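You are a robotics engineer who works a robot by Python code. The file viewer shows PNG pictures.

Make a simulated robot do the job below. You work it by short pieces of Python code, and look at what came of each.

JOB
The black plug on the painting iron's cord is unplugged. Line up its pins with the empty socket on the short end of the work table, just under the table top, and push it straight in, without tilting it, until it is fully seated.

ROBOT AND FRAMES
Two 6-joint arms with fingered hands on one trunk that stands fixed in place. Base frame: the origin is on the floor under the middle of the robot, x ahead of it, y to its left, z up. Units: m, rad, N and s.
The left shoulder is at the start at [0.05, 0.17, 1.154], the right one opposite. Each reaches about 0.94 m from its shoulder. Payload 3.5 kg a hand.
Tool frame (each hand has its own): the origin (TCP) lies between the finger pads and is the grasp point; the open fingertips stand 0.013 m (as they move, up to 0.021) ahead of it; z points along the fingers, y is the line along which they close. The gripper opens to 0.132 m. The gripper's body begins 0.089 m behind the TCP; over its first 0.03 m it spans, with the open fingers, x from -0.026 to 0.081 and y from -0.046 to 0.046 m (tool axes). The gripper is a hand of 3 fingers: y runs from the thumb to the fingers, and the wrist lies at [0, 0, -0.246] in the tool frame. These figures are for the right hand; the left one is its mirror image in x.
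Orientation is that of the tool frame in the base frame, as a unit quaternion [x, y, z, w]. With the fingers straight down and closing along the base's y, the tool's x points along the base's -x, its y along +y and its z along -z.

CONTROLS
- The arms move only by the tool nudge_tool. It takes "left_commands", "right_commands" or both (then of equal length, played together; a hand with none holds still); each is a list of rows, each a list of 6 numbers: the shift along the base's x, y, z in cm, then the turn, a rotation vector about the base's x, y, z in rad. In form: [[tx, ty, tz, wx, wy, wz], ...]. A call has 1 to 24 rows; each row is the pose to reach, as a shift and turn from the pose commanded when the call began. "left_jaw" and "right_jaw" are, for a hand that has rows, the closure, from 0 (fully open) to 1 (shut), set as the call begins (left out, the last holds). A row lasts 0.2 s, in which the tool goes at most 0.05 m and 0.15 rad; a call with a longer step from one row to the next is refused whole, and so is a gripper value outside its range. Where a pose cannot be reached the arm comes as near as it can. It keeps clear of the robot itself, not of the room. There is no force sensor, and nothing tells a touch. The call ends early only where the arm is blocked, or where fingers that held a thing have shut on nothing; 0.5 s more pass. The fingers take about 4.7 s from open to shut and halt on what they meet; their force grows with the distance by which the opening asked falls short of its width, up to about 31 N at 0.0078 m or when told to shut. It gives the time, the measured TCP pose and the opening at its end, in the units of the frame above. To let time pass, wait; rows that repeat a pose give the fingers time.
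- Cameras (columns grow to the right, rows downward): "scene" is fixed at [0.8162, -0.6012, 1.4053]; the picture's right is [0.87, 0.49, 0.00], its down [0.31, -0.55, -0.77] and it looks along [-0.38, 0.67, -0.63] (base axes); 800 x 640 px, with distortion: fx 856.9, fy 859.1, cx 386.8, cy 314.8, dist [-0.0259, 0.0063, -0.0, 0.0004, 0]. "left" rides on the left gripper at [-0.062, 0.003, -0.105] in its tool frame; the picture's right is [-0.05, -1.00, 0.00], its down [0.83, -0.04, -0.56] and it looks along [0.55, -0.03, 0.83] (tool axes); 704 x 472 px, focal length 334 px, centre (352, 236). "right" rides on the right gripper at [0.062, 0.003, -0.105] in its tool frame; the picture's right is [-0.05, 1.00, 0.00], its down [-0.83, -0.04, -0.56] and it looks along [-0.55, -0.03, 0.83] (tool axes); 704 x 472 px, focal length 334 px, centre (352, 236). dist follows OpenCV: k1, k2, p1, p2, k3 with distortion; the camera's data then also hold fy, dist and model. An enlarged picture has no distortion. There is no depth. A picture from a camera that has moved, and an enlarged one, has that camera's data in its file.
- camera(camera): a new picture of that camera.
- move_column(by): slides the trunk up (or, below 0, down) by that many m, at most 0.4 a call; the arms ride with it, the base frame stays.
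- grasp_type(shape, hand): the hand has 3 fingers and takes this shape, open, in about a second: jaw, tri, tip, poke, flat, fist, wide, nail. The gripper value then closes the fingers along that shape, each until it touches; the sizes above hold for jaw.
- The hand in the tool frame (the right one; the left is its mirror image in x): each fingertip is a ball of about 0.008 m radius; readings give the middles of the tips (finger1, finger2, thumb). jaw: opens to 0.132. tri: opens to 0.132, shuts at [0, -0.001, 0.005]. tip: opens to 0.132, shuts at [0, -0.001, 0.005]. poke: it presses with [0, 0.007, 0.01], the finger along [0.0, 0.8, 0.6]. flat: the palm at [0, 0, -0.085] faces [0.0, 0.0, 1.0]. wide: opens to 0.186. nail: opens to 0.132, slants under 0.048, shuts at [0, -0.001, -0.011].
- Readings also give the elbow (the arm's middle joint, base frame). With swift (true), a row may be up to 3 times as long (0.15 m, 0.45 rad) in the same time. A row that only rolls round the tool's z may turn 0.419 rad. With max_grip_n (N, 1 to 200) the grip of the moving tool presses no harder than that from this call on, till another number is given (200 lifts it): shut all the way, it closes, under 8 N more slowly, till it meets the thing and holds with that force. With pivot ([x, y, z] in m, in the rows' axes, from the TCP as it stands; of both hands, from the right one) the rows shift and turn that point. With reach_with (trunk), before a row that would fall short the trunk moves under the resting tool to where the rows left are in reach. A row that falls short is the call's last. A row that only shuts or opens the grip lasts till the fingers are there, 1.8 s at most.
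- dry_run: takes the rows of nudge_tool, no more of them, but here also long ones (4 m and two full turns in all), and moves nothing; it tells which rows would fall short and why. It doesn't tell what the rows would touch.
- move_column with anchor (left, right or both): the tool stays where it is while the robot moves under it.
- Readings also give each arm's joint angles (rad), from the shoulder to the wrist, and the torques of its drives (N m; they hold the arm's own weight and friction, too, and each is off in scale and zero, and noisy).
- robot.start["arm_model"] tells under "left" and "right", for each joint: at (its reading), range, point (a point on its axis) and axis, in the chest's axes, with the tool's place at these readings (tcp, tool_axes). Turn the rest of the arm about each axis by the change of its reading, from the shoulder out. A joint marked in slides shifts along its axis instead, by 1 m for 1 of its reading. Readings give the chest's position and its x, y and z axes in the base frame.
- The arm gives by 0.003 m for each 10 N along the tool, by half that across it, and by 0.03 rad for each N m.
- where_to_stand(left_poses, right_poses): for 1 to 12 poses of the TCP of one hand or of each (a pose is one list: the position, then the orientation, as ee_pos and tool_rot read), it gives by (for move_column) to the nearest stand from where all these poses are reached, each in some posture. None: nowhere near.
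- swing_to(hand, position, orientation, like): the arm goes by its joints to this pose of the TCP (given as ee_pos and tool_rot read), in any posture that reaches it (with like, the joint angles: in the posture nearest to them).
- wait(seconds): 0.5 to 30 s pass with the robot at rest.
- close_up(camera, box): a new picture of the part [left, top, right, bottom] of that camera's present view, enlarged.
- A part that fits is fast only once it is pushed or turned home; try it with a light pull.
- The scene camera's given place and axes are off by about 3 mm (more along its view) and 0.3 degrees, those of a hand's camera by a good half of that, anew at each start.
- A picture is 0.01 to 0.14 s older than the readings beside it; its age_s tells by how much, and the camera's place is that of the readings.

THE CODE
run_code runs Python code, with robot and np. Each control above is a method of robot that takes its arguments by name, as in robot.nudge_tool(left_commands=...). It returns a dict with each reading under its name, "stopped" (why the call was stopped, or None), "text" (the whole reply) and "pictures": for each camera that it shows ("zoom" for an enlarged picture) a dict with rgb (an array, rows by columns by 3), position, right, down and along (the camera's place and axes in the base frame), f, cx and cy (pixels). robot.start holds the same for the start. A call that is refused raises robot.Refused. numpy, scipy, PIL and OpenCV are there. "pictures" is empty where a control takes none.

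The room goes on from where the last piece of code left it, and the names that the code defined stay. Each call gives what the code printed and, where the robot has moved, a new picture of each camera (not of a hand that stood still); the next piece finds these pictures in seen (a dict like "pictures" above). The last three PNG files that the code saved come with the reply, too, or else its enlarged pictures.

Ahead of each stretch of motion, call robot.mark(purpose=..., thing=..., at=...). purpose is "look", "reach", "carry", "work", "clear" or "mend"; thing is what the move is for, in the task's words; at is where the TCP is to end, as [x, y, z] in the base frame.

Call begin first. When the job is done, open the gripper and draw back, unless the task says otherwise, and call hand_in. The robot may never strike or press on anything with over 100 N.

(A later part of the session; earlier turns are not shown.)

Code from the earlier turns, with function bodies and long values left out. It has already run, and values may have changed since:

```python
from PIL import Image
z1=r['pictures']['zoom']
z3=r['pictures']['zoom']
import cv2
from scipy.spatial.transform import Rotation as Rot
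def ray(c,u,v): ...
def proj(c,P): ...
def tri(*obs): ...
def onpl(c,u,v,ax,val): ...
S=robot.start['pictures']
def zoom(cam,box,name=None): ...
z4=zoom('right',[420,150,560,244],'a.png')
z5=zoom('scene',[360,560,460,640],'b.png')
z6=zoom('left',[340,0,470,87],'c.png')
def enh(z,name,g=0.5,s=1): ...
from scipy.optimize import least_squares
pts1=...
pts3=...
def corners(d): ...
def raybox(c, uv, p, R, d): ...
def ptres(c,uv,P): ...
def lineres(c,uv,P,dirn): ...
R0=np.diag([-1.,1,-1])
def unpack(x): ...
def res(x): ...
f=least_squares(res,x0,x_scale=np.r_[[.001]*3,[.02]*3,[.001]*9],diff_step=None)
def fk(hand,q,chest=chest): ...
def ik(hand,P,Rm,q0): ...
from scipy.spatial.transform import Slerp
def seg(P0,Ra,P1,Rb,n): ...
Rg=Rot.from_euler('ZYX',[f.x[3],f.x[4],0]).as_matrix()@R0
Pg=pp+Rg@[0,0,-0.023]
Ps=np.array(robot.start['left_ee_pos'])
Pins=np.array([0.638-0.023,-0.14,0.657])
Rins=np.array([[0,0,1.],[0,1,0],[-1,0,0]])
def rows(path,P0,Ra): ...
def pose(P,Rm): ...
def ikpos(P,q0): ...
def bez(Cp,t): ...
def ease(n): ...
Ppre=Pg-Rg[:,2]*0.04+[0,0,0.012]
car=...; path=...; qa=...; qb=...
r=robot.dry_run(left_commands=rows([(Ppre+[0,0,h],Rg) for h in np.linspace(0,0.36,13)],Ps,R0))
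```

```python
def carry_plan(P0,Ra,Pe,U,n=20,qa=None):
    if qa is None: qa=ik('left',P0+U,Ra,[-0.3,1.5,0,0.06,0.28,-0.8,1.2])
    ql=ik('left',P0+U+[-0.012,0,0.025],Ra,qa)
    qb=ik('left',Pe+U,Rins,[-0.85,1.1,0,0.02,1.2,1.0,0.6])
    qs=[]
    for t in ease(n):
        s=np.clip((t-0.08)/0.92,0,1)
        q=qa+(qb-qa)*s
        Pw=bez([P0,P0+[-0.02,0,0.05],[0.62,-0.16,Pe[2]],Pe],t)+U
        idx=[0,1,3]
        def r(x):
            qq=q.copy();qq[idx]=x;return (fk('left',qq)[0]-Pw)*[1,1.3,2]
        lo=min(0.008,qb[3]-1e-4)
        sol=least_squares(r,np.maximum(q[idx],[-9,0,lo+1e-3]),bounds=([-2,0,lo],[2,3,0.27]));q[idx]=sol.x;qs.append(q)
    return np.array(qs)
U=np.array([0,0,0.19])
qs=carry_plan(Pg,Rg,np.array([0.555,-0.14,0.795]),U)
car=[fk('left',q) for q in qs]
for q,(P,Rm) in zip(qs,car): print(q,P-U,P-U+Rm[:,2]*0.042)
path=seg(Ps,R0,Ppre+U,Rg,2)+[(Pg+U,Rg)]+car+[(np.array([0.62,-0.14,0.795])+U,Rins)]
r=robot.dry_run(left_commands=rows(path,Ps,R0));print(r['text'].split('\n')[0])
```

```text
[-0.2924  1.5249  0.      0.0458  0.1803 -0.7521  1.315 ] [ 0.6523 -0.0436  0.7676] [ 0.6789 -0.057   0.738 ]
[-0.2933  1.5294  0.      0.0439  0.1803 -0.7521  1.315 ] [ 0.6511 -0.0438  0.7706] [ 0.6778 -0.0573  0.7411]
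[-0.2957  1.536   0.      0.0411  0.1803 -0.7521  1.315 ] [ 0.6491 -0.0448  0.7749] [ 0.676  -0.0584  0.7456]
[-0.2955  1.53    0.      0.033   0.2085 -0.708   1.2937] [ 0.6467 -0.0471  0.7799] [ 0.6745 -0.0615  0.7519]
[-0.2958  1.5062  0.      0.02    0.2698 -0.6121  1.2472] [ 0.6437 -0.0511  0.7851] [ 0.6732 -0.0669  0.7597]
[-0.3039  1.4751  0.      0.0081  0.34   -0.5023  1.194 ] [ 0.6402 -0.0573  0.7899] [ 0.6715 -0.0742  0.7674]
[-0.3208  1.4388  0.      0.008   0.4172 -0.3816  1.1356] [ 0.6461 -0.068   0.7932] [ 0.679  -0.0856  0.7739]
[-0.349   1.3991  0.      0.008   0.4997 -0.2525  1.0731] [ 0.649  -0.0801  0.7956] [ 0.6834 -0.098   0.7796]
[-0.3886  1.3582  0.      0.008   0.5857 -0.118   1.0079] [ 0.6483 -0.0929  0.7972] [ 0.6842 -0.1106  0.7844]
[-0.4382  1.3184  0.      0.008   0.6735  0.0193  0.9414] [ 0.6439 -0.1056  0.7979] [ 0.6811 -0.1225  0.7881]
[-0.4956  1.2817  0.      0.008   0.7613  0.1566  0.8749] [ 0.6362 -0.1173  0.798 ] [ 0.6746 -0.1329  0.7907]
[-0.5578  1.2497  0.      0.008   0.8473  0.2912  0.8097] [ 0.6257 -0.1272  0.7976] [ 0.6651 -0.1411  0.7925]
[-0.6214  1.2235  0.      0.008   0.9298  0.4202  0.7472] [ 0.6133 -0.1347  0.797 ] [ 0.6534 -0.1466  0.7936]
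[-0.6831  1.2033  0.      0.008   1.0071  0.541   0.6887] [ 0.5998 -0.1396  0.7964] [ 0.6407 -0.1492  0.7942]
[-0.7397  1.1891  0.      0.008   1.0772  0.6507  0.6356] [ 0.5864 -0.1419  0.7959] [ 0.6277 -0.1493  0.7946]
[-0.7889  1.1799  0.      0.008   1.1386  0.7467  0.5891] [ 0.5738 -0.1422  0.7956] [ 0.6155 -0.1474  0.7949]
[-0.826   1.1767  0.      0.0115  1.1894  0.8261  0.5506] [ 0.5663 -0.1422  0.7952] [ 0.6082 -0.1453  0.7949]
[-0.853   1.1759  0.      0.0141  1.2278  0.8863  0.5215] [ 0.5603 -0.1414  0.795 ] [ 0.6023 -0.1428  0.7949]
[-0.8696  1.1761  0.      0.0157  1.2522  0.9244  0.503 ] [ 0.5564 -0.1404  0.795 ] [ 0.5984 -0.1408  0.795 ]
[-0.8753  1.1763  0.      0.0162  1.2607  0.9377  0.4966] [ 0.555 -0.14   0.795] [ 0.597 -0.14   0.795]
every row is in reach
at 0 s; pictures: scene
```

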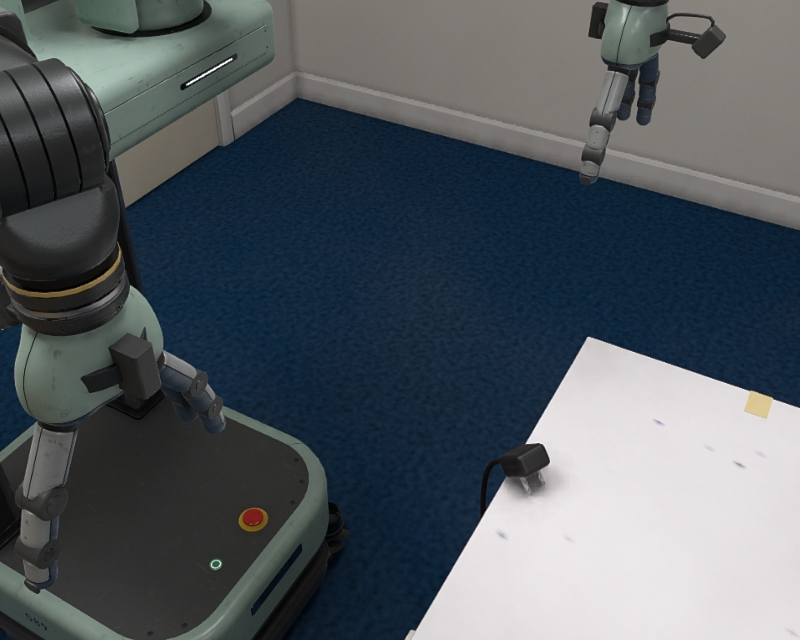

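```python
robot.mark(purpose='reach',thing='black plug',at=[float(v) for v in Pg])
r=robot.move_column(by=-0.17);print(r['text'])
Pc=Ps+[0,0,-0.17];Rc=R0.copy()
print(np.array(r['left_ee_pos'])-Pc)
def go(path,**kw):
    global Pc,Rc,last
    last=robot.nudge_tool(left_commands=rows(path,Pc,Rc),**kw)
    Pc,Rc=np.array(path[-1][0]),path[-1][1]
    return last
def tcp(r,h='left'): return np.array(r[h+'_ee_pos']),Rot.from_quat(r[h+'_tool_rot']).as_matrix()
if r['stopped'] is None and np.linalg.norm(np.array(r['left_ee_pos'])-Pc)<0.004:
    sl=Slerp([0,1],Rot.from_matrix([R0,Rg]))
    path=[(Pc+(Ppre-Pc)*t,sl(t).as_matrix()) for t in ease(13)]
    r=go(path,left_jaw=0.53);print(r['text']);print(Ppre,Rot.from_matrix(Rg).as_quat())
```

```text
time_s: 2.5
left_ee_pos: [0.6302, 0.2199, 0.8133]
left_tool_rot: [0.0, 1.0, 0.0, 0.0]
left_opening: 0.1318
left_shape: jaw
left_fingertips: [[-0.012, 0.0745, 0.0052], [0.0125, 0.074, 0.0049], [0.0003, -0.0751, 0.0038]]
left_joint angles: [0.086, 1.7, 0.0, 0.166, 0.0, -1.7, 1.485]
left_joint torques: [-0.65, 14.49, 0.83, 3.2, -0.1, -0.04, 0.16]
left_elbow: [0.5309, 0.2077, 1.0473]
right_ee_pos: [0.4983, -0.3703, 0.8024]
right_tool_rot: [0.0, 1.0, 0.0, 0.0]
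right_opening: 0.132
right_shape: jaw
right_fingertips: [[0.0122, 0.0744, 0.005], [-0.0116, 0.0747, 0.0055], [0.0003, -0.0751, 0.0033]]
right_joint angles: [0.421, 1.703, 0.0, 0.075, 0.0, -1.703, -1.99]
right_joint torques: [-0.04, 10.74, -0.04, 3.5, 0.04, 0.01, 0.02]
right_elbow: [0.4082, -0.3279, 1.0364]
trunk travel left (down, up): [-0.469, 0.241]
chest position: [-0.0005, -0.0014, 0.9837]
chest axes: [[1.0, 0.0, -0.0002], [0.0, 1.0, 0.0002], [0.0002, -0.0002, 1.0]]
[0.0009 0.0012 0.0028]
time_s: 5.6
left_ee_pos: [0.627, -0.0308, 0.8073]
left_tool_rot: [0.211, 0.9, -0.087, 0.372]
left_opening: 0.0616
left_shape: jaw
left_fingertips: [[-0.012, 0.0392, 0.0047], [0.0119, 0.0392, 0.0054], [0.0004, -0.0402, 0.0037]]
left_joint angles: [-0.283, 1.566, 0.0, 0.017, 0.178, -0.796, 1.318]
left_joint torques: [-0.91, 11.41, 0.78, 0.12, -0.03, 0.74, 0.14]
left_elbow: [0.3744, 0.0766, 0.9822]
right_ee_pos: [0.4975, -0.3704, 0.8012]
right_tool_rot: [0.0, 1.0, 0.0, 0.0]
right_opening: 0.132
right_shape: jaw
right_fingertips: [[0.0122, 0.0744, 0.005], [-0.0116, 0.0747, 0.0055], [0.0003, -0.0751, 0.0033]]
right_joint angles: [0.421, 1.702, 0.0, 0.075, 0.0, -1.702, -1.99]
right_joint torques: [0.04, 10.47, 0.44, 3.28, 0.09, 0.1, 0.08]
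right_elbow: [0.4079, -0.3271, 1.0358]
left joints allow a turn about the tool's z of: [4.189, -1.571]
trunk travel left (down, up): [-0.469, 0.241]
chest position: [-0.0007, -0.0016, 0.9841]
chest axes: [[1.0, 0.0, 0.0], [0.0, 1.0, 0.0004], [0.0, -0.0004, 1.0]]
[ 0.6274 -0.0308  0.8068] [ 0.2133  0.8986 -0.0886  0.3731]
at 6 s; pictures: scene, right, left
```

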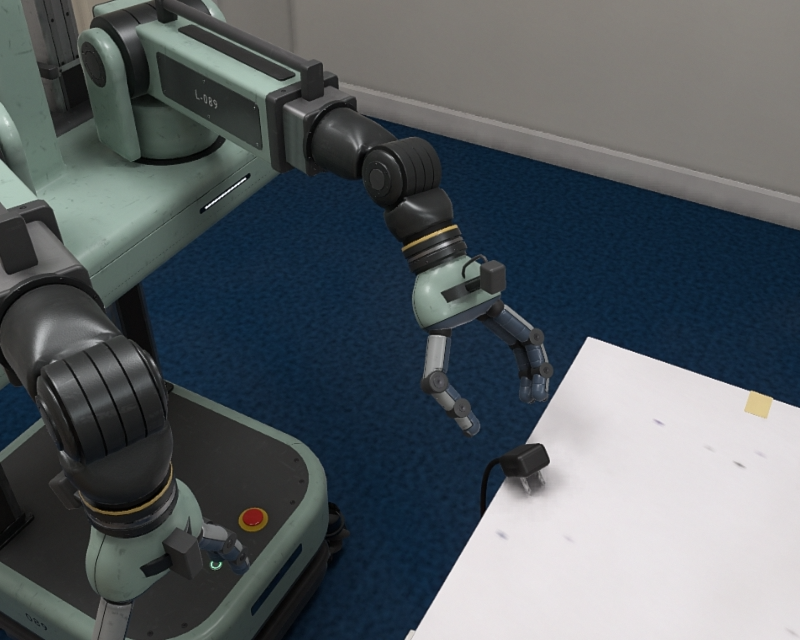

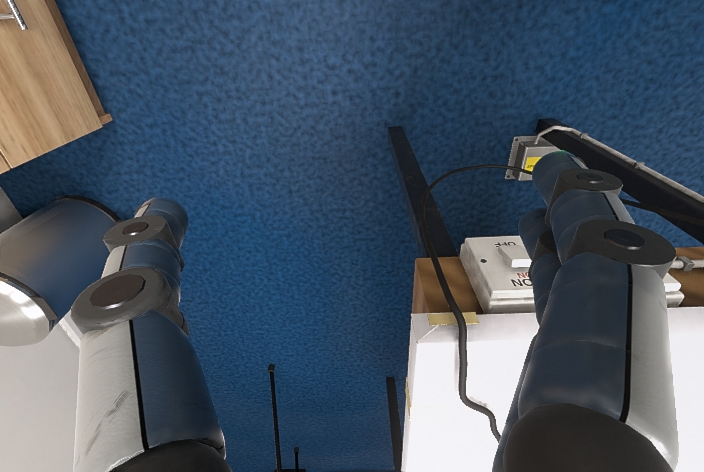

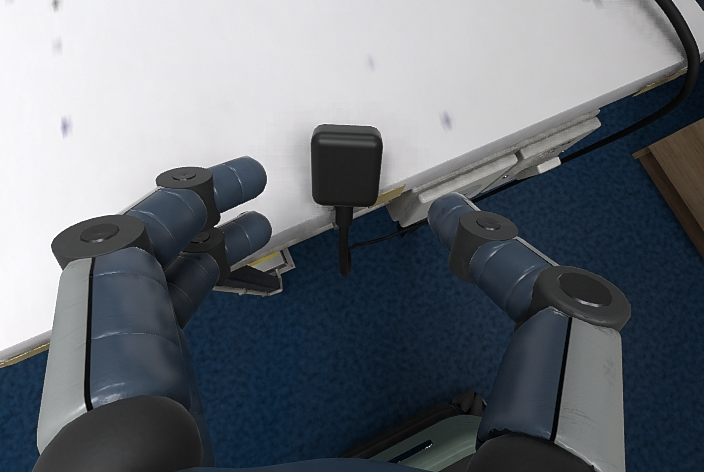

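```python
S2=dict(seen);r2=last
zA=zoom('left',[256,105,436,226]);enh(zA,'a.png',0.5,1.5)
zB=zoom('left',[380,95,620,256]);enh(zB,'b.png',0.8,1.5)
zC=zoom('right',[440,225,590,325]);enh(zC,'c.png',0.8,1)
zD=zoom('scene',[430,360,590,488])
print({a:b for a,b in zA.items() if a!='rgb'})
Pt,Rt=tcp(last)
print(Rt.T@(zA['position']-Pt),Rt.T@zA['right'],Rt.T@zA['down'],Rt.T@zA['along'])
```

```text
{'position': array([ 0.6009, -0.0155,  0.9254]), 'right': array([-0.4134, -0.9099,  0.0363]), 'down': array([-0.8958,  0.3992, -0.195 ]), 'along': array([ 0.163 , -0.1132, -0.9802]), 'f': 1304.7, 'cx': 375.4, 'cy': 511.0, 'age_s': 0.045}
[-0.062   0.0022 -0.1049] [-0.0499 -0.9988 -0.002 ] [ 0.8316 -0.0405 -0.5537] [ 0.553  -0.0294  0.8328]
at 6 s; pictures: a.png, b.png, c.png
```

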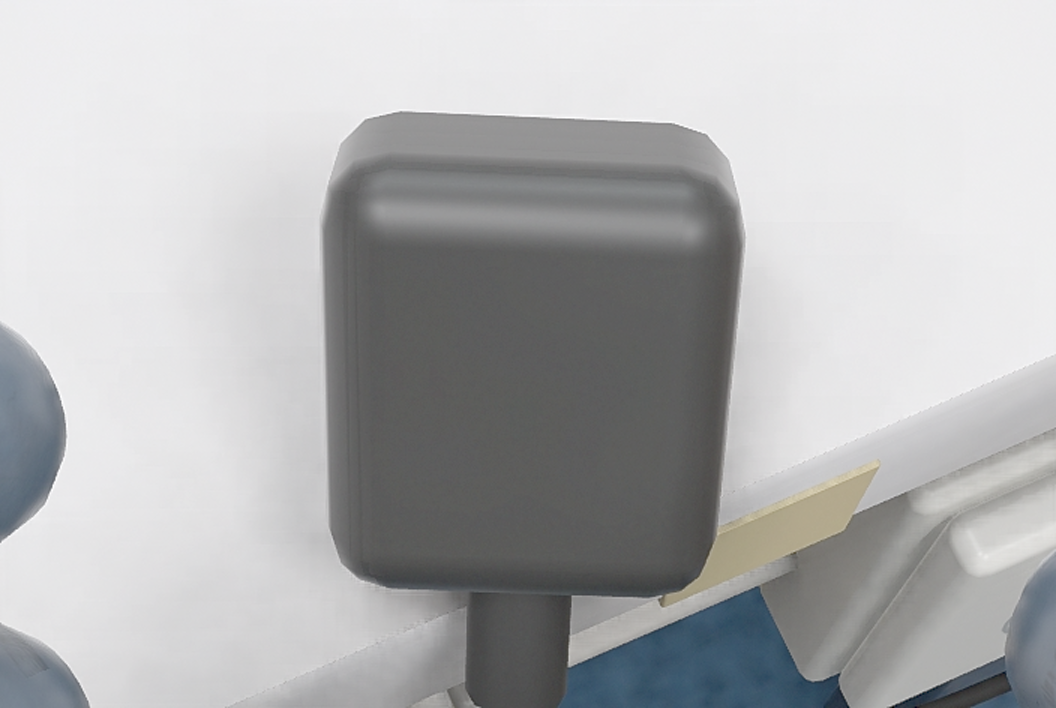

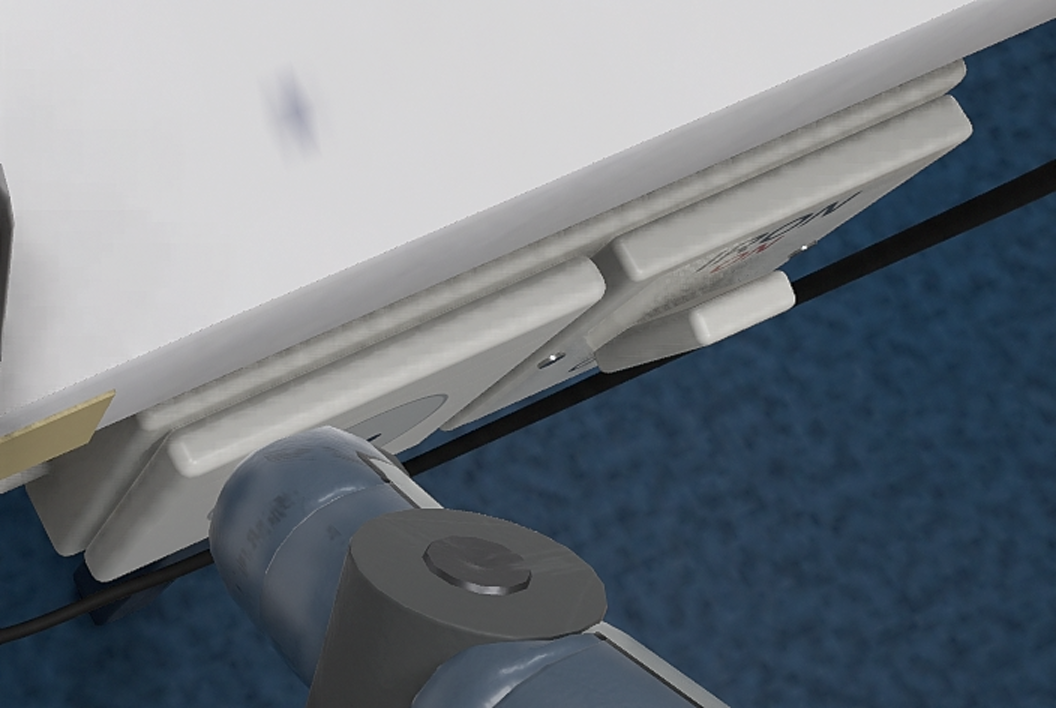

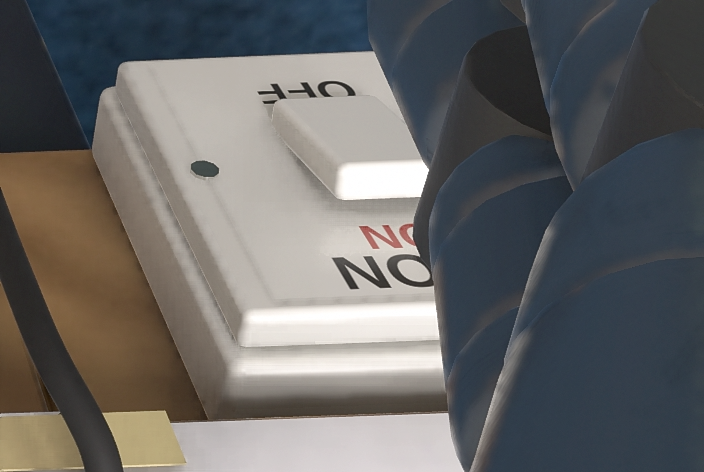

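```python
from scipy.ndimage import map_coordinates,gaussian_filter
ptsA=np.array([(404,111.5),(365,120),(341,145),(330,188),(320,231),(323,350),(326,450),(329,529),(343,566),(384,588),(440,590.5),(600,596),(660,597.5),(698,579),(716,540),(726,440),(736,330),(745,240),(738,202),(728,160),(708,133),(672,123),(600,120),(500,115.5)])/1.5
def res2(x):
    p,R,d,pl,off=unpack(x);o3=x[15:18]
    r=[raybox(z1,pts1,p+off,R,d),raybox(z3,pts3,p+o3,R,d),raybox(zA,ptsA,p,R,d)*1.5]
    tipn=p+R@[0,-0.0095,pl-0.0024];tipf=p+R@[0,0.0095,pl-0.0024]
    r+= [ptres(z1,(422,503),tipn+off),ptres(z1,(511,449),tipf+off),ptres(z3,(447,106),tipf+o3)]
    r+= [lineres(z1,(386,420),tipn+off,R[:,2]),lineres(z1,(482,380),tipf+off,R[:,2]),lineres(z3,(442,140),tipf+o3,R[:,2])]
    r+= [off*1000*0.04,o3*1000*0.12,[x[5]*20]]
    return np.concatenate(r)
f2=least_squares(res2,np.r_[f.x,0,0,0],x_scale=np.r_[[.001]*3,[.02]*3,[.001]*12])
print(f2.x,np.degrees(f2.x[3:6]),np.abs(f2.fun).max(),f2.fun.std())
p,R,d,pl,off=unpack(f2.x)
ctr=p+R@[0,0,-0.012];print('centre',ctr,'in tool',Rt.T@(ctr-Pt),np.degrees(Rot.from_matrix(Rt.T@R).as_rotvec()))
print('hole',tri((z4,495,158),(zB,372/1.5,438/1.5)))
print('screw',tri((z4,339,164),(zB,551/1.5,360/1.5)))
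print('screw2',tri((z4,119,175),(zC,205,169)))
# fingertip check
for c,n in ((S2['left'],'a.png'),(zD,'b.png')):
    im=(255*(c['rgb']/255.)**0.6).astype(np.uint8);im=cv2.resize(im,None,fx=2,fy=2,interpolation=cv2.INTER_CUBIC)
    for t in last['left_fingertips']:
        P=Pt+Rt@t;uv=proj(c,P)[0]*2;rad=0.008*c['f']/((P-c['position'])@c['along'])*2
        cv2.circle(im,(int(uv[0]),int(uv[1])),int(rad),(255,0,0),1)
    Image.fromarray(im).save(n)
```

```text
[ 0.6717 -0.0512  0.7498 -0.4541 -0.7877 -0.0038  0.0357  0.0238  0.0199
  0.0397  0.0057  0.0192 -0.0056 -0.0008  0.0039 -0.0028  0.0009 -0.    ] [-26.0202 -45.1303  -0.2158] 0.3485204011669765 0.1356182165217192
centre [ 0.6641 -0.0474  0.7583] in tool [0.0058 0.0016 0.0634] [-0.0229 -0.222  -0.2692]
hole (array([ 0.6391, -0.1496,  0.6549]), [np.float64(0.0004276704949672737), np.float64(0.00042767049496717185)])
screw (array([ 0.6392, -0.1911,  0.6535]), [np.float64(0.00031100160802855685), np.float64(0.0003110016080285504)])
screw2 (array([ 0.6417, -0.2505,  0.6491]), [np.float64(0.0010907739742666836), np.float64(0.0010907739742666664)])
at 6 s; pictures: a.png, b.png
```

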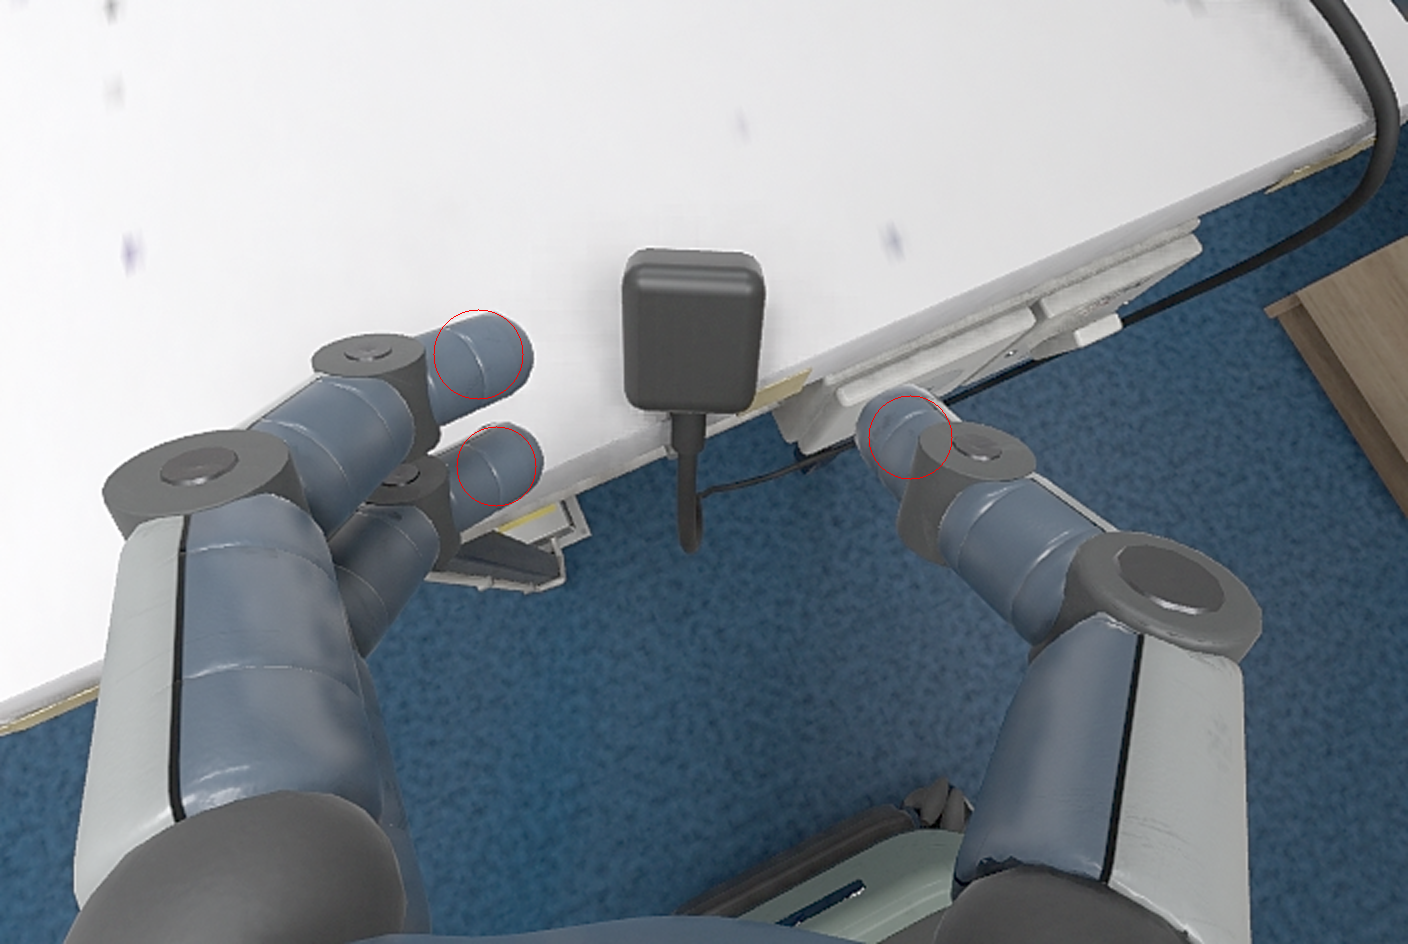

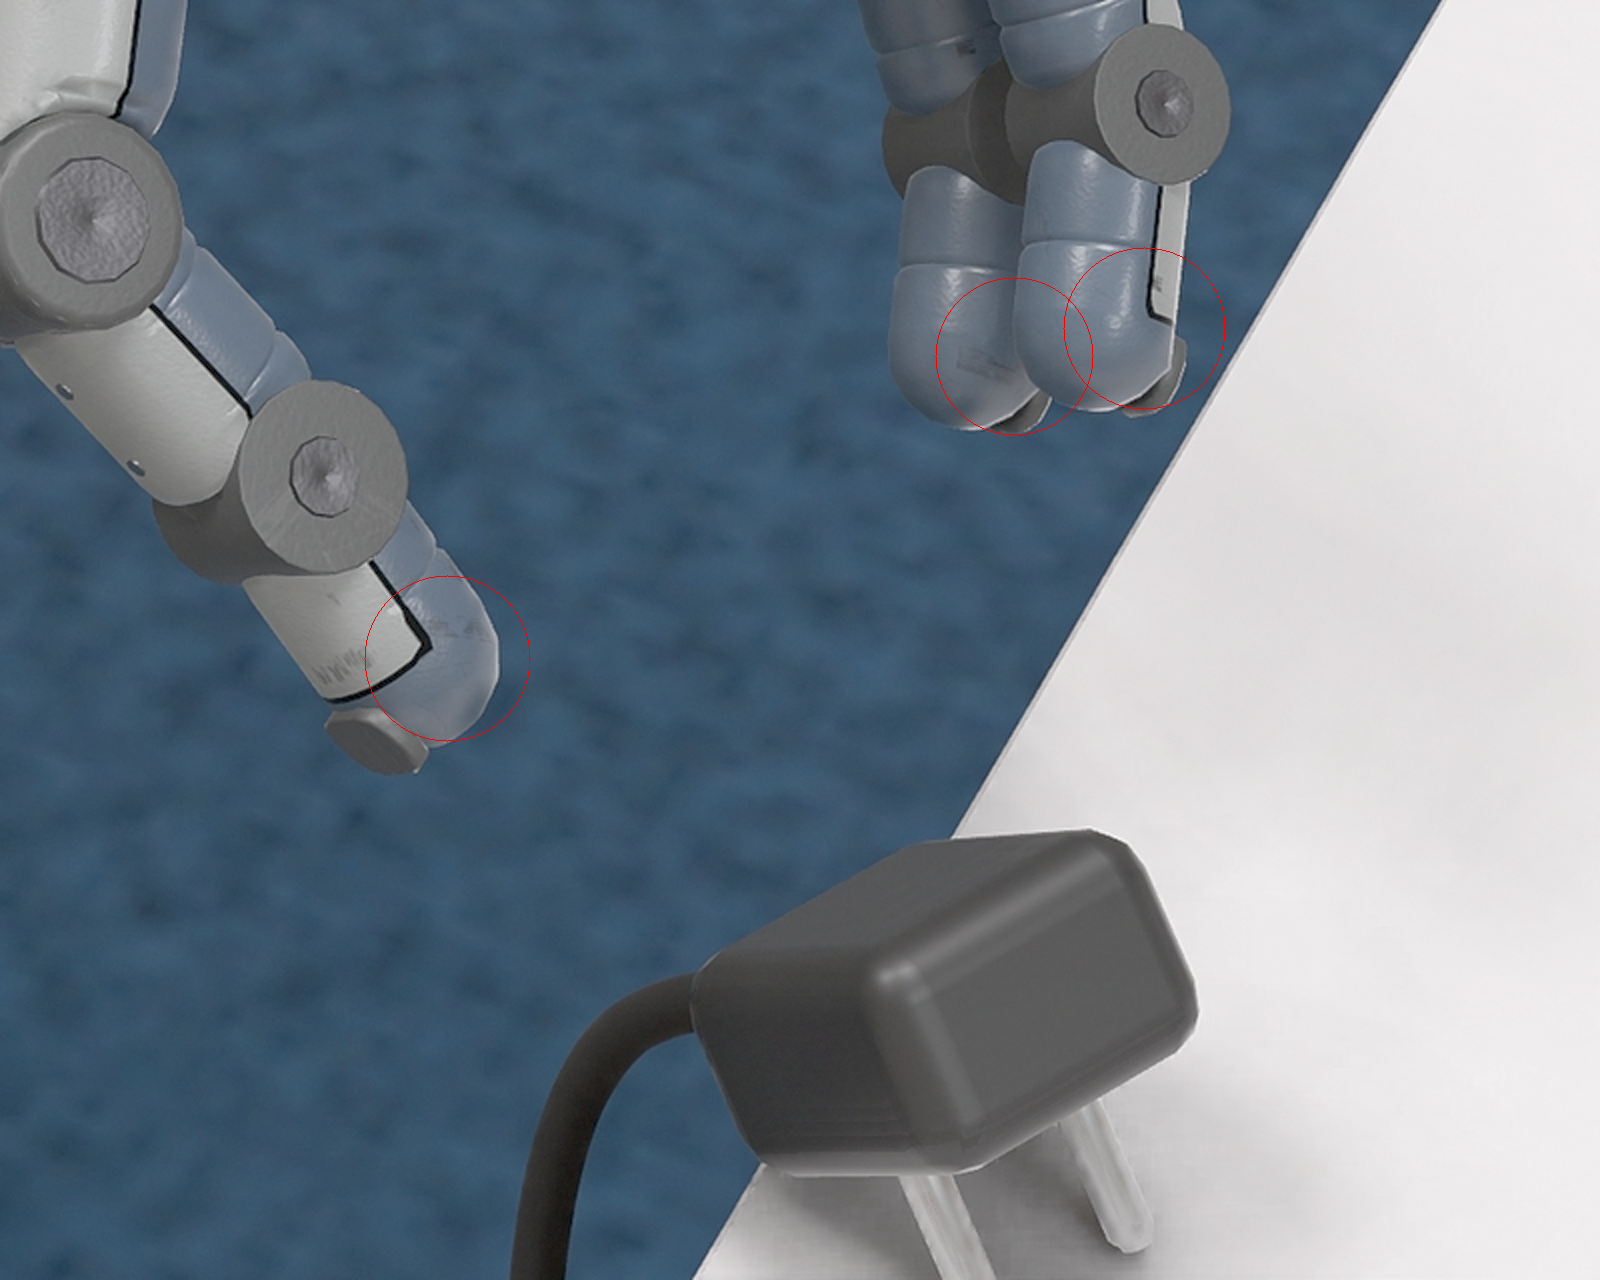

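```python
zE=zoom('left',[160,145,340,266]);enh(zE,'a.png',0.7,1.5)
zF=zoom('left',[400,175,520,255]);enh(zF,'b.png',0.7,1.5)
```

```text
at 6 s; pictures: a.png, b.png
```

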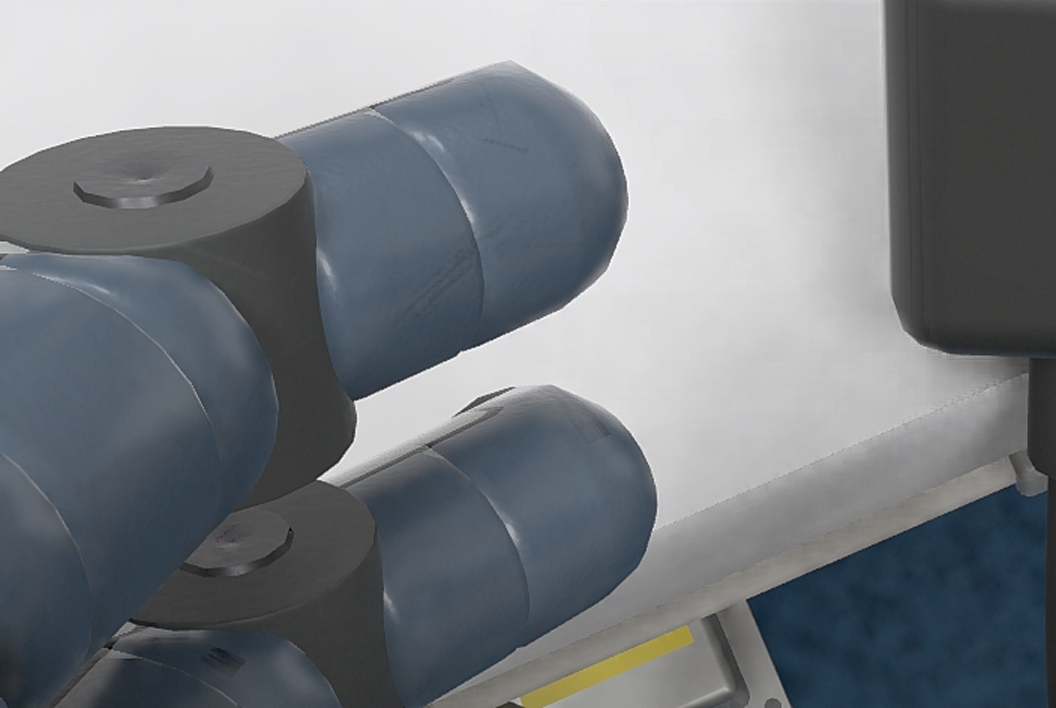

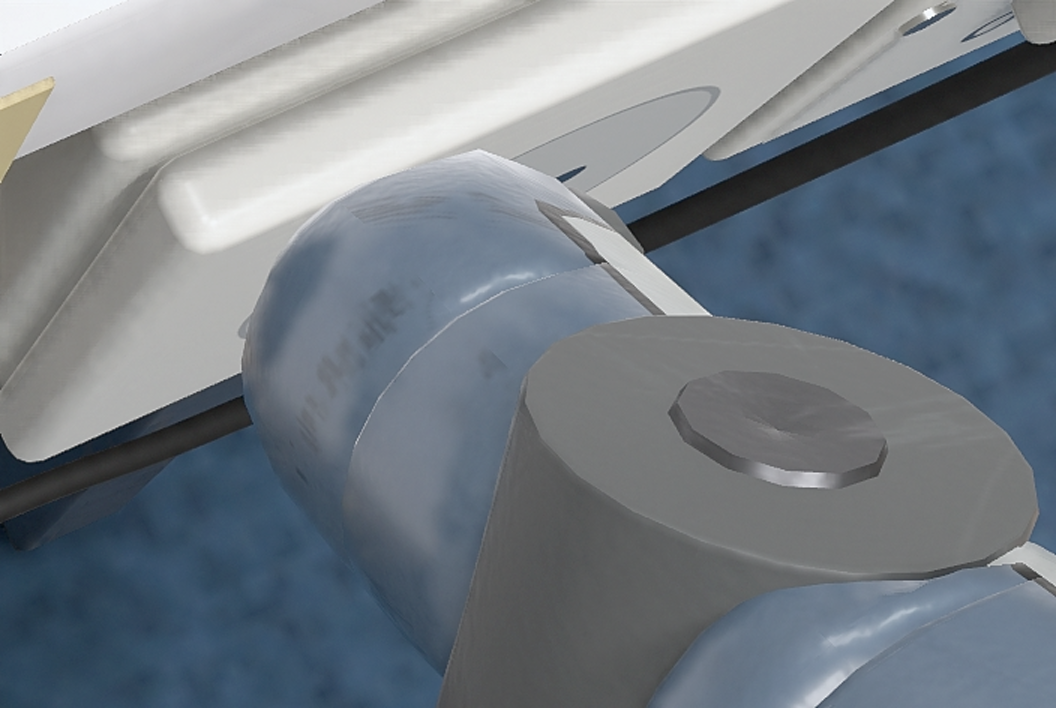

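```python
def cor(c,e):
    # e: offset (right,down,along) and small rotation in camera axes
    B=np.c_[c['right'],c['down'],c['along']];u,_,vt=np.linalg.svd(B);B=u@vt
    B2=B@Rot.from_rotvec(e[3:6]).as_matrix();o=dict(c)
    o['position']=c['position']+B@e[:3];o['right'],o['down'],o['along']=B2.T;return o
def sph(c,uv,P,rad):
    out=[]
    for u,v in uv:
        o,dr=ray(c,u,v);out.append((np.linalg.norm(np.cross(P-o,dr))-rad)*1000)
    return np.array(out)
tips=[Pt+Rt@t for t in r2['left_fingertips']]
fl=[np.array([(553,83),(582,105),(605,133),(621,165),(628,200),(622,235),(608,268),(590,288),(562,308)])/1.5,np.array([(585,399),(612,415),(636,441),(651,470),(657,503),(651,535),(640,563),(615,588)])/1.5,np.array([(400,172),(340,198),(295,236),(268,280),(250,325),(242,368),(246,410),(262,450)])/1.5]
fs=[np.array([(1014,290),(1017,335),(1032,374),(1060,402),(1100,412)])/2,np.array([(890,320),(890,365),(906,401),(935,423),(970,430)])/2,np.array([(480,602),(496,640),(498,680),(482,718),(455,742)])/2]
sL=np.array([.0012,.0012,.003,.002,.002,.002]);sS=np.array([.002,.002,.005,.004,.004,.004])
def res3(x):
    p,R,d,pl,_=unpack(x);eS=x[12:18];eL=x[18:24];rf,rt=x[24:26];o3=x[26:29]
    c1=cor(z1,eS);c3=cor(z3,eL);cA=cor(zA,eL)
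    r=[raybox(c1,pts1,p,R,d),raybox(c3,pts3,p+o3,R,d),raybox(cA,ptsA,p,R,d)*1.5]
    tipn=p+R@[0,-0.0095,pl-0.0024];tipf=p+R@[0,0.0095,pl-0.0024]
    r+= [ptres(c1,(422,503),tipn),ptres(c1,(511,449),tipf),ptres(c3,(447,106),tipf+o3)]
    r+= [lineres(c1,(386,420),tipn,R[:,2]),lineres(c1,(482,380),tipf,R[:,2]),lineres(c3,(442,140),tipf+o3,R[:,2])]
    for i,(c,rad) in enumerate(((zE,rf),(zE,rf),(zF,rt))):
        r+=[0.3*sph(cor(c,eL),fl[i],tips[i],rad),0.3*sph(cor(zD,eS),fs[i],tips[i],rad)]
    r+= [0.2*eS/sS,0.2*eL/sL,0.2*o3/0.0008,[x[5]*20,0.2*(rf+rt-0.0175)/0.0007]]
    return np.concatenate(r)
f3=least_squares(res3,np.r_[f2.x[:12],np.zeros(12),.0084,.0094,0,0,0],x_scale=np.r_[[.001]*3,[.02]*3,[.001]*23])
print(f3.x[:12],np.degrees(f3.x[3:6]),'\nS',f3.x[12:18],'\nL',f3.x[18:24],f3.x[24:],np.abs(f3.fun).max(),f3.fun.std())
p,R,d,pl,_=unpack(f3.x)
ctr=p+R@[0,0,-0.012];print('centre',ctr,'in tool',Rt.T@(ctr-Pt),np.degrees(Rot.from_matrix(Rt.T@R).as_rotvec()))
print(np.sqrt(np.diag(np.linalg.inv(f3.jac.T@f3.jac)))*0.2)
print(f3.fun[-62:]/0.3)
```

```text
[ 0.6705 -0.0503  0.7539 -0.4551 -0.7889 -0.0031  0.0357  0.0238  0.02
  0.0397  0.0057  0.0192] [-26.0781 -45.1993  -0.1758] 
S [ 0.0017 -0.0005 -0.     -0.0012  0.0033 -0.0011] 
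L [-0.0001  0.0006 -0.0043 -0.0006 -0.0001  0.001 ] [ 0.0081  0.0094 -0.0001  0.0002 -0.    ] 0.41138831872582965 0.11518475152950737
centre [ 0.6628 -0.0466  0.7623] in tool [0.0041 0.0018 0.0595] [-0.0221 -0.2908 -0.2282]
[0.0003 0.0004 0.0004 0.0044 0.0048 0.005  0.0002 0.0002 0.0002 0.0002
 0.0002 0.0002 0.0017 0.0017 0.0027 0.002  0.002  0.0029 0.0005 0.0003
 0.0006 0.0018 0.0016 0.0016 0.0004 0.0004 0.0005 0.0006 0.0006]
[ 0.0146 -1.3713 -0.1448  0.5866 -0.5598 -0.2544 -0.2156 -0.1254  0.045
  0.2124  0.1733  0.2464  0.1655  0.1101  0.6836 -0.1639 -0.0247  0.3631
  0.427   0.0927  0.0668 -0.0072 -0.0275 -0.0625 -0.2481 -0.2214 -0.4797
  0.2888 -0.2113 -0.1852 -0.2668 -0.3456  0.003   0.0847  0.1036 -0.0424
 -0.041   0.0093 -0.0702 -0.2921 -0.2914 -0.2035  0.138   0.3333  0.3041
  0.5508 -0.1801 -0.0011 -0.1991  0.5458 -0.18   -0.064   0.3057 -0.9455
 -0.2056 -0.0479  0.3485 -0.0519  0.1728 -0.0389 -0.2046  0.0371]
at 6 s; pictures: none, as the robot has not moved
```

```python
eS=f3.x[12:18].copy();eL=f3.x[18:24].copy()
Rg=Rot.from_euler('ZYX',[f3.x[3],f3.x[4],0]).as_matrix()@R0
Pg=ctr-Rg[:,2]*0.007
robot.mark(purpose='reach',thing='black plug',at=[float(v) for v in Pg])
sl=Slerp([0,1],Rot.from_matrix([Rc,Rg]))
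path=[(Pc+(Pg-Pc)*t,sl(t).as_matrix()) for t in ease(5)]
r=go(path,left_jaw=0.64)
P_,R_=tcp(r);print(P_-Pg,np.degrees(Rot.from_matrix(Rg.T@R_).as_rotvec()),r['left_opening'],r['stopped'])
zG=zoom('left',[246,125,446,259])
if r['stopped'] is None and np.linalg.norm(P_-Pg)<0.002:
    r=go([(Pg,Rg)],left_jaw=1.0);print(r['text'])
zH=zoom('left',[236,130,456,278]);enh(zH,'a.png',0.5,1.5)
zI=zoom('scene',[460,410,590,514]);enh(zI,'b.png',0.5,1)
```

```text
[-0.0007 -0.0007  0.0008] [-0.1006  0.1717 -0.1308] 0.0464 None
time_s: 9.4
left_ee_pos: [0.6576, -0.0445, 0.768]
left_tool_rot: [0.207, 0.9, -0.086, 0.373]
left_opening: 0.0323
left_shape: jaw
left_fingertips: [[-0.0125, 0.0244, 0.0049], [0.0116, 0.024, 0.0041], [0.0001, -0.0225, 0.0031]]
left_joint angles: [-0.295, 1.484, 0.0, 0.052, 0.171, -0.712, 1.328]
left_joint torques: [-0.24, 13.02, 0.69, -1.93, 0.05, 0.78, 0.05]
left_elbow: [0.4045, 0.0612, 0.9531]
right_ee_pos: [0.4975, -0.3704, 0.8011]
right_tool_rot: [0.0, 1.0, 0.0, 0.0]
right_opening: 0.132
right_shape: jaw
right_fingertips: [[0.0122, 0.0744, 0.005], [-0.0116, 0.0747, 0.0055], [0.0003, -0.0751, 0.0033]]
right_joint angles: [0.421, 1.702, 0.0, 0.075, 0.0, -1.702, -1.99]
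right_joint torques: [-0.28, 10.81, 0.31, 2.93, 0.0, 0.09, 0.04]
right_elbow: [0.4079, -0.3271, 1.0358]
left joints allow a turn about the tool's z of: [4.189, -1.571]
trunk travel left (down, up): [-0.469, 0.241]
chest position: [-0.0006, -0.0016, 0.9841]
chest axes: [[1.0, 0.0, -0.0001], [0.0, 1.0, 0.0004], [0.0001, -0.0004, 1.0]]
at 9 s; pictures: scene, left, a.png, b.png
```

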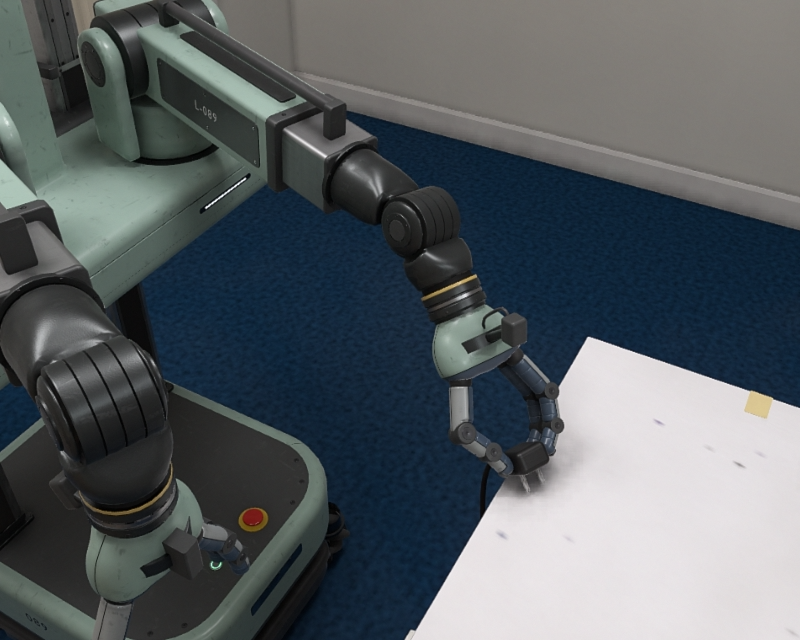

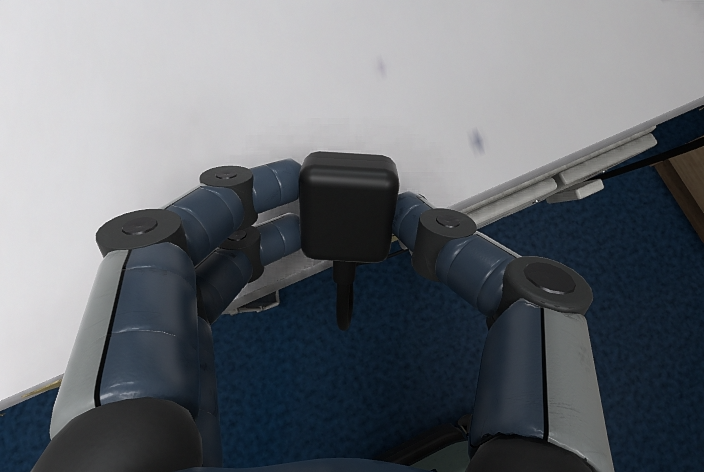

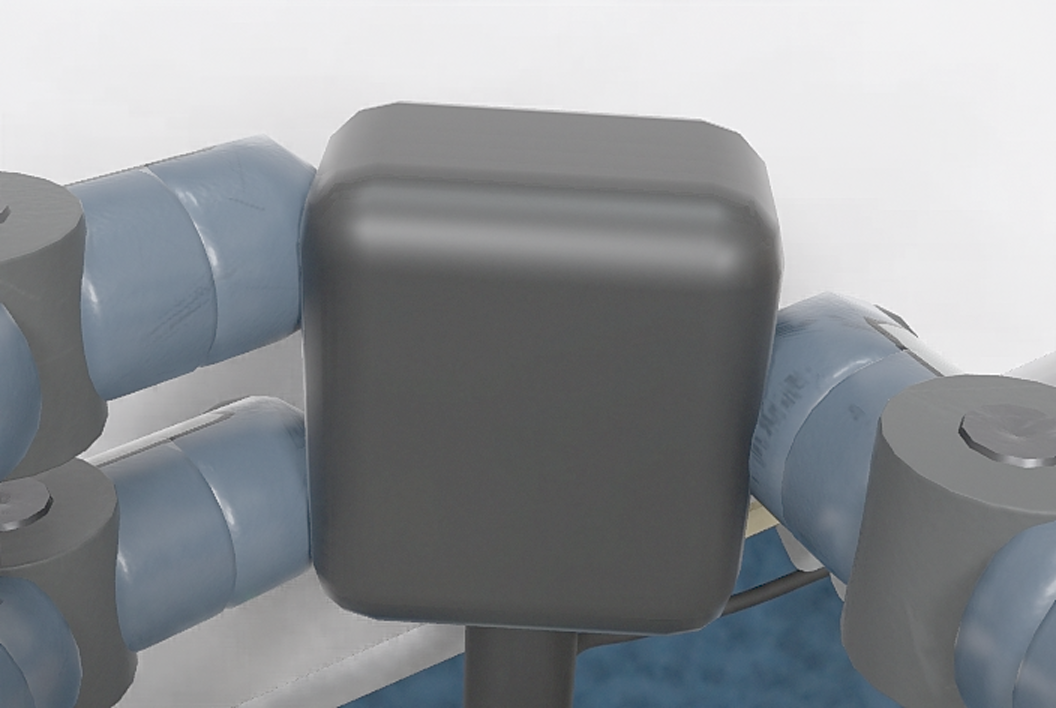

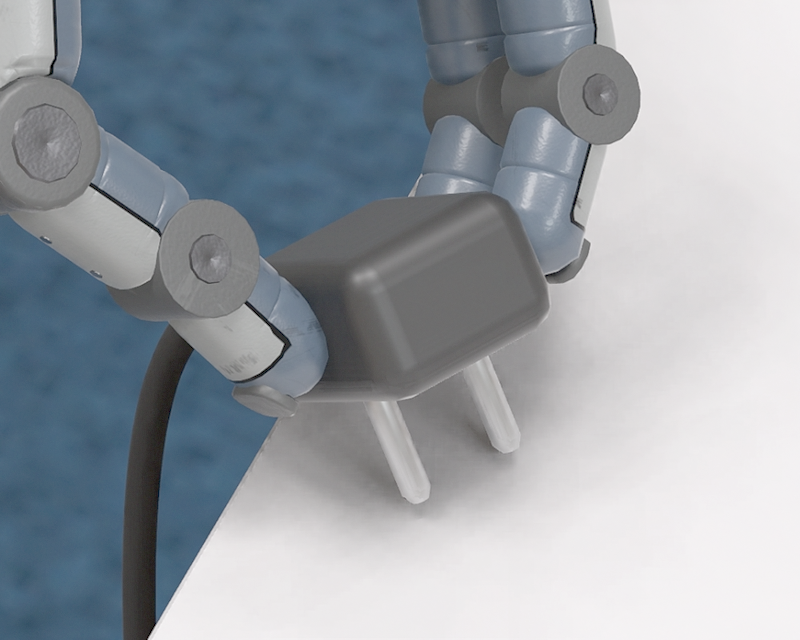

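```python
r3=last
qn=np.array(last['left_joint angles']);P_,R_=tcp(last)
Pm,Rm=fk('left',qn);U=Pm-P_;print(U,np.degrees(Rot.from_matrix(Rm@R_.T).as_rotvec()))
eR=np.zeros(6)
print('hole',tri((z4,495,158),(cor(zB,eL),372/1.5,438/1.5)))
print('edge',onpl(cor(zB,eL),0,414/1.5,2,0.74),onpl(cor(zB,eL),975/1.5,0,2,0.74),onpl(cor(z6,eL),233,379,2,0.74),onpl(cor(z1,eS),524,0,2,0.74),onpl(cor(z5,eS),409,640,2,0.74),onpl(cor(S['scene'],eS),589,337,2,0.74))
def carry_plan(P0,Ra,Pe,U,n=18):
    qa=ik('left',P0+U,Ra,qn)
    qb=ik('left',Pe+U,Rins,[-0.85,1.1,0,0.02,1.2,1.0,0.6])
    qs=[]
    for t in 0.7*ease(n)+0.3*np.linspace(0,1,n+1)[1:]:
        s=np.clip((t-0.08)/0.92,0,1)
        q=qa+(qb-qa)*s
        Pw=bez([P0,P0+[-0.015,-0.02,0.06],[0.635,-0.16,Pe[2]],Pe],t)+U
        idx=[0,1,3]
        def r(x):
            qq=q.copy();qq[idx]=x;return (fk('left',qq)[0]-Pw)*[1,1,2]
        lo=0.008
        sol=least_squares(r,np.maximum(q[idx],[-9,0,lo+1e-3]),bounds=([-2,0,lo],[2,3,0.27]));q[idx]=sol.x;qs.append(q)
    return np.array(qs)
qs=carry_plan(Pc,Rc,np.array([0.557,-0.14,0.815]),U)
car=[(fk('left',q)[0]-U,Rot.from_matrix(fk('left',q)[1]).as_matrix()) for q in qs]
car[-1]=(np.array([0.557,-0.14,0.815]),Rins)
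for q,(P,Rm) in zip(qs,car): print(q,P,P+Rm[:,2]*0.038)
r=robot.dry_run(left_commands=rows(car+[(np.array([0.625,-0.14,0.815]),Rins)],Pc,Rc));print(r['text'])
```

```text
[-0.0004  0.0006  0.1696] [ 0.049  -0.0116 -0.0652]
hole (array([ 0.6384, -0.1502,  0.6561]), [np.float64(0.00021641782539908407), np.float64(0.00021641782539897535)])
edge [ 0.6503 -0.0635  0.74  ] [ 0.6499 -0.2235  0.74  ] [0.65   0.1903 0.74  ] [0.6501 0.0501 0.74  ] [ 0.6502 -0.2575  0.74  ] [0.6514 0.1885 0.74  ]
[-0.296   1.4873  0.      0.0506  0.1768 -0.7069  1.3212] [ 0.6573 -0.0459  0.7713] [ 0.6817 -0.0578  0.7447]
[-0.3006  1.4958  0.      0.0483  0.1768 -0.7069  1.3212] [ 0.6558 -0.0485  0.7769] [ 0.6803 -0.0607  0.7505]
[-0.3037  1.4934  0.      0.0415  0.2025 -0.6679  1.3017] [ 0.6539 -0.0527  0.7834] [ 0.6792 -0.0655  0.7581]
[-0.3067  1.4724  0.      0.0299  0.265  -0.5731  1.2541] [ 0.6516 -0.0584  0.7903] [ 0.6784 -0.0726  0.7673]
[-0.3169  1.445   0.      0.0192  0.3359 -0.4654  1.2002] [ 0.6488 -0.0659  0.7968] [ 0.6772 -0.0811  0.7766]
[-0.3362  1.4121  0.      0.0104  0.4136 -0.3475  1.141 ] [ 0.6456 -0.075   0.8026] [ 0.6754 -0.0909  0.7853]
[-0.3659  1.3762  0.      0.008   0.4964 -0.2218  1.078 ] [ 0.6455 -0.0869  0.8072] [ 0.6767 -0.1031  0.7928]
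[-0.4054  1.3395  0.      0.008   0.5826 -0.091   1.0125] [ 0.6445 -0.0996  0.8106] [ 0.677  -0.1156  0.7991]
[-0.4535  1.3035  0.      0.008   0.6705  0.0424  0.9456] [ 0.6403 -0.1115  0.813 ] [ 0.6739 -0.1268  0.8042]
[-0.5081  1.2703  0.      0.008   0.7583  0.1757  0.8787] [ 0.6331 -0.1217  0.8145] [ 0.6678 -0.1358  0.8081]
[-0.5669  1.2413  0.      0.008   0.8445  0.3065  0.8132] [ 0.6235 -0.13    0.8154] [ 0.6591 -0.1425  0.8109]
[-0.6268  1.2175  0.      0.008   0.9273  0.4322  0.7502] [ 0.612  -0.1358  0.8157] [ 0.6484 -0.1465  0.8128]
[-0.6852  1.1991  0.      0.008   1.005   0.5502  0.691 ] [ 0.5995 -0.1393  0.8158] [ 0.6365 -0.1479  0.814 ]
[-0.7387  1.1872  0.      0.01    1.0759  0.6578  0.637 ] [ 0.5885 -0.1417  0.8156] [ 0.626  -0.1481  0.8146]
[-0.7851  1.1804  0.      0.0127  1.1384  0.7527  0.5895] [ 0.5787 -0.1427  0.8153] [ 0.6165 -0.1471  0.8148]
[-0.8234  1.1771  0.      0.0148  1.1907  0.8321  0.5497] [ 0.5697 -0.1423  0.8151] [ 0.6077 -0.1449  0.8149]
[-0.8524  1.176   0.      0.0161  1.2312  0.8935  0.5189] [ 0.5623 -0.1412  0.815 ] [ 0.6002 -0.1422  0.815 ]
[-0.8713  1.1759  0.      0.0169  1.2581  0.9344  0.4984] [ 0.557 -0.14   0.815] [ 0.595 -0.14   0.815]
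every row is in reach
left fingertips at the last pose, as now bent (base frame): [[0.629, -0.115, 0.828], [0.629, -0.115, 0.804], [0.627, -0.162, 0.816]]
at 9 s; pictures: scene
```

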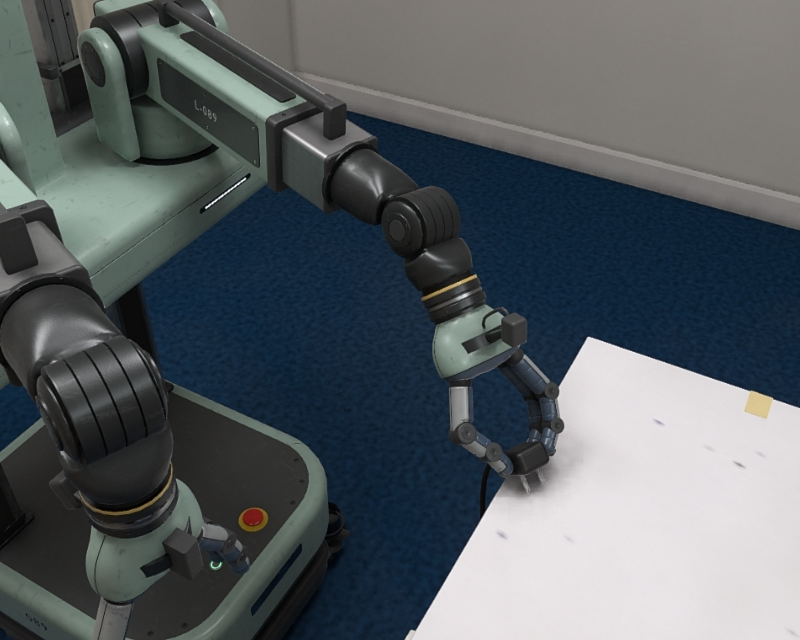

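```python
robot.mark(purpose='carry',thing='black plug',at=[0.557,-0.14,0.655])
r=go(car);print(r['text']);r4=r
zJ=zoom('left',[236,130,456,278]);enh(zJ,'a.png',0.5,1.5)
uv=proj(cor(S['scene'],eS),Pc+[0.015,0,0])[0].astype(int)
zK=zoom('scene',[int(uv[0]-66),int(uv[1]-53),int(uv[0]+67),int(uv[1]+53)]);enh(zK,'b.png',0.5,1)
zL=zoom('left',[280,270,420,364]);enh(zL,'c.png',0.8,1.5)
```

```text
time_s: 13.6
left_ee_pos: [0.5564, -0.1396, 0.8164]
left_tool_rot: [0.0, 0.707, 0.002, 0.707]
left_opening: 0.0323
left_shape: jaw
left_fingertips: [[-0.0125, 0.0244, 0.0049], [0.0116, 0.024, 0.0041], [0.0001, -0.0225, 0.0031]]
left_joint angles: [-0.871, 1.178, 0.0, 0.017, 1.26, 0.935, 0.492]
left_joint torques: [-0.92, 11.83, 0.69, -9.63, -0.93, 0.61, 0.06]
left_elbow: [0.2508, -0.0692, 0.8537]
right_ee_pos: [0.4974, -0.3705, 0.8011]
right_tool_rot: [0.0, 1.0, 0.0, 0.0]
right_opening: 0.132
right_shape: jaw
right_fingertips: [[0.0122, 0.0744, 0.005], [-0.0116, 0.0747, 0.0055], [0.0003, -0.0751, 0.0033]]
right_joint angles: [0.421, 1.702, 0.0, 0.075, 0.0, -1.702, -1.99]
right_joint torques: [0.08, 10.54, 0.37, 3.25, 0.05, 0.09, 0.02]
right_elbow: [0.4079, -0.3271, 1.0358]
left joints allow a turn about the tool's z of: [3.491, -2.443]
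trunk travel left (down, up): [-0.469, 0.241]
chest position: [-0.0008, -0.0018, 0.9841]
chest axes: [[1.0, 0.0, 0.0001], [0.0, 1.0, 0.0006], [-0.0001, -0.0006, 1.0]]
at 15 s; pictures: scene, left, a.png, b.png, c.png
```

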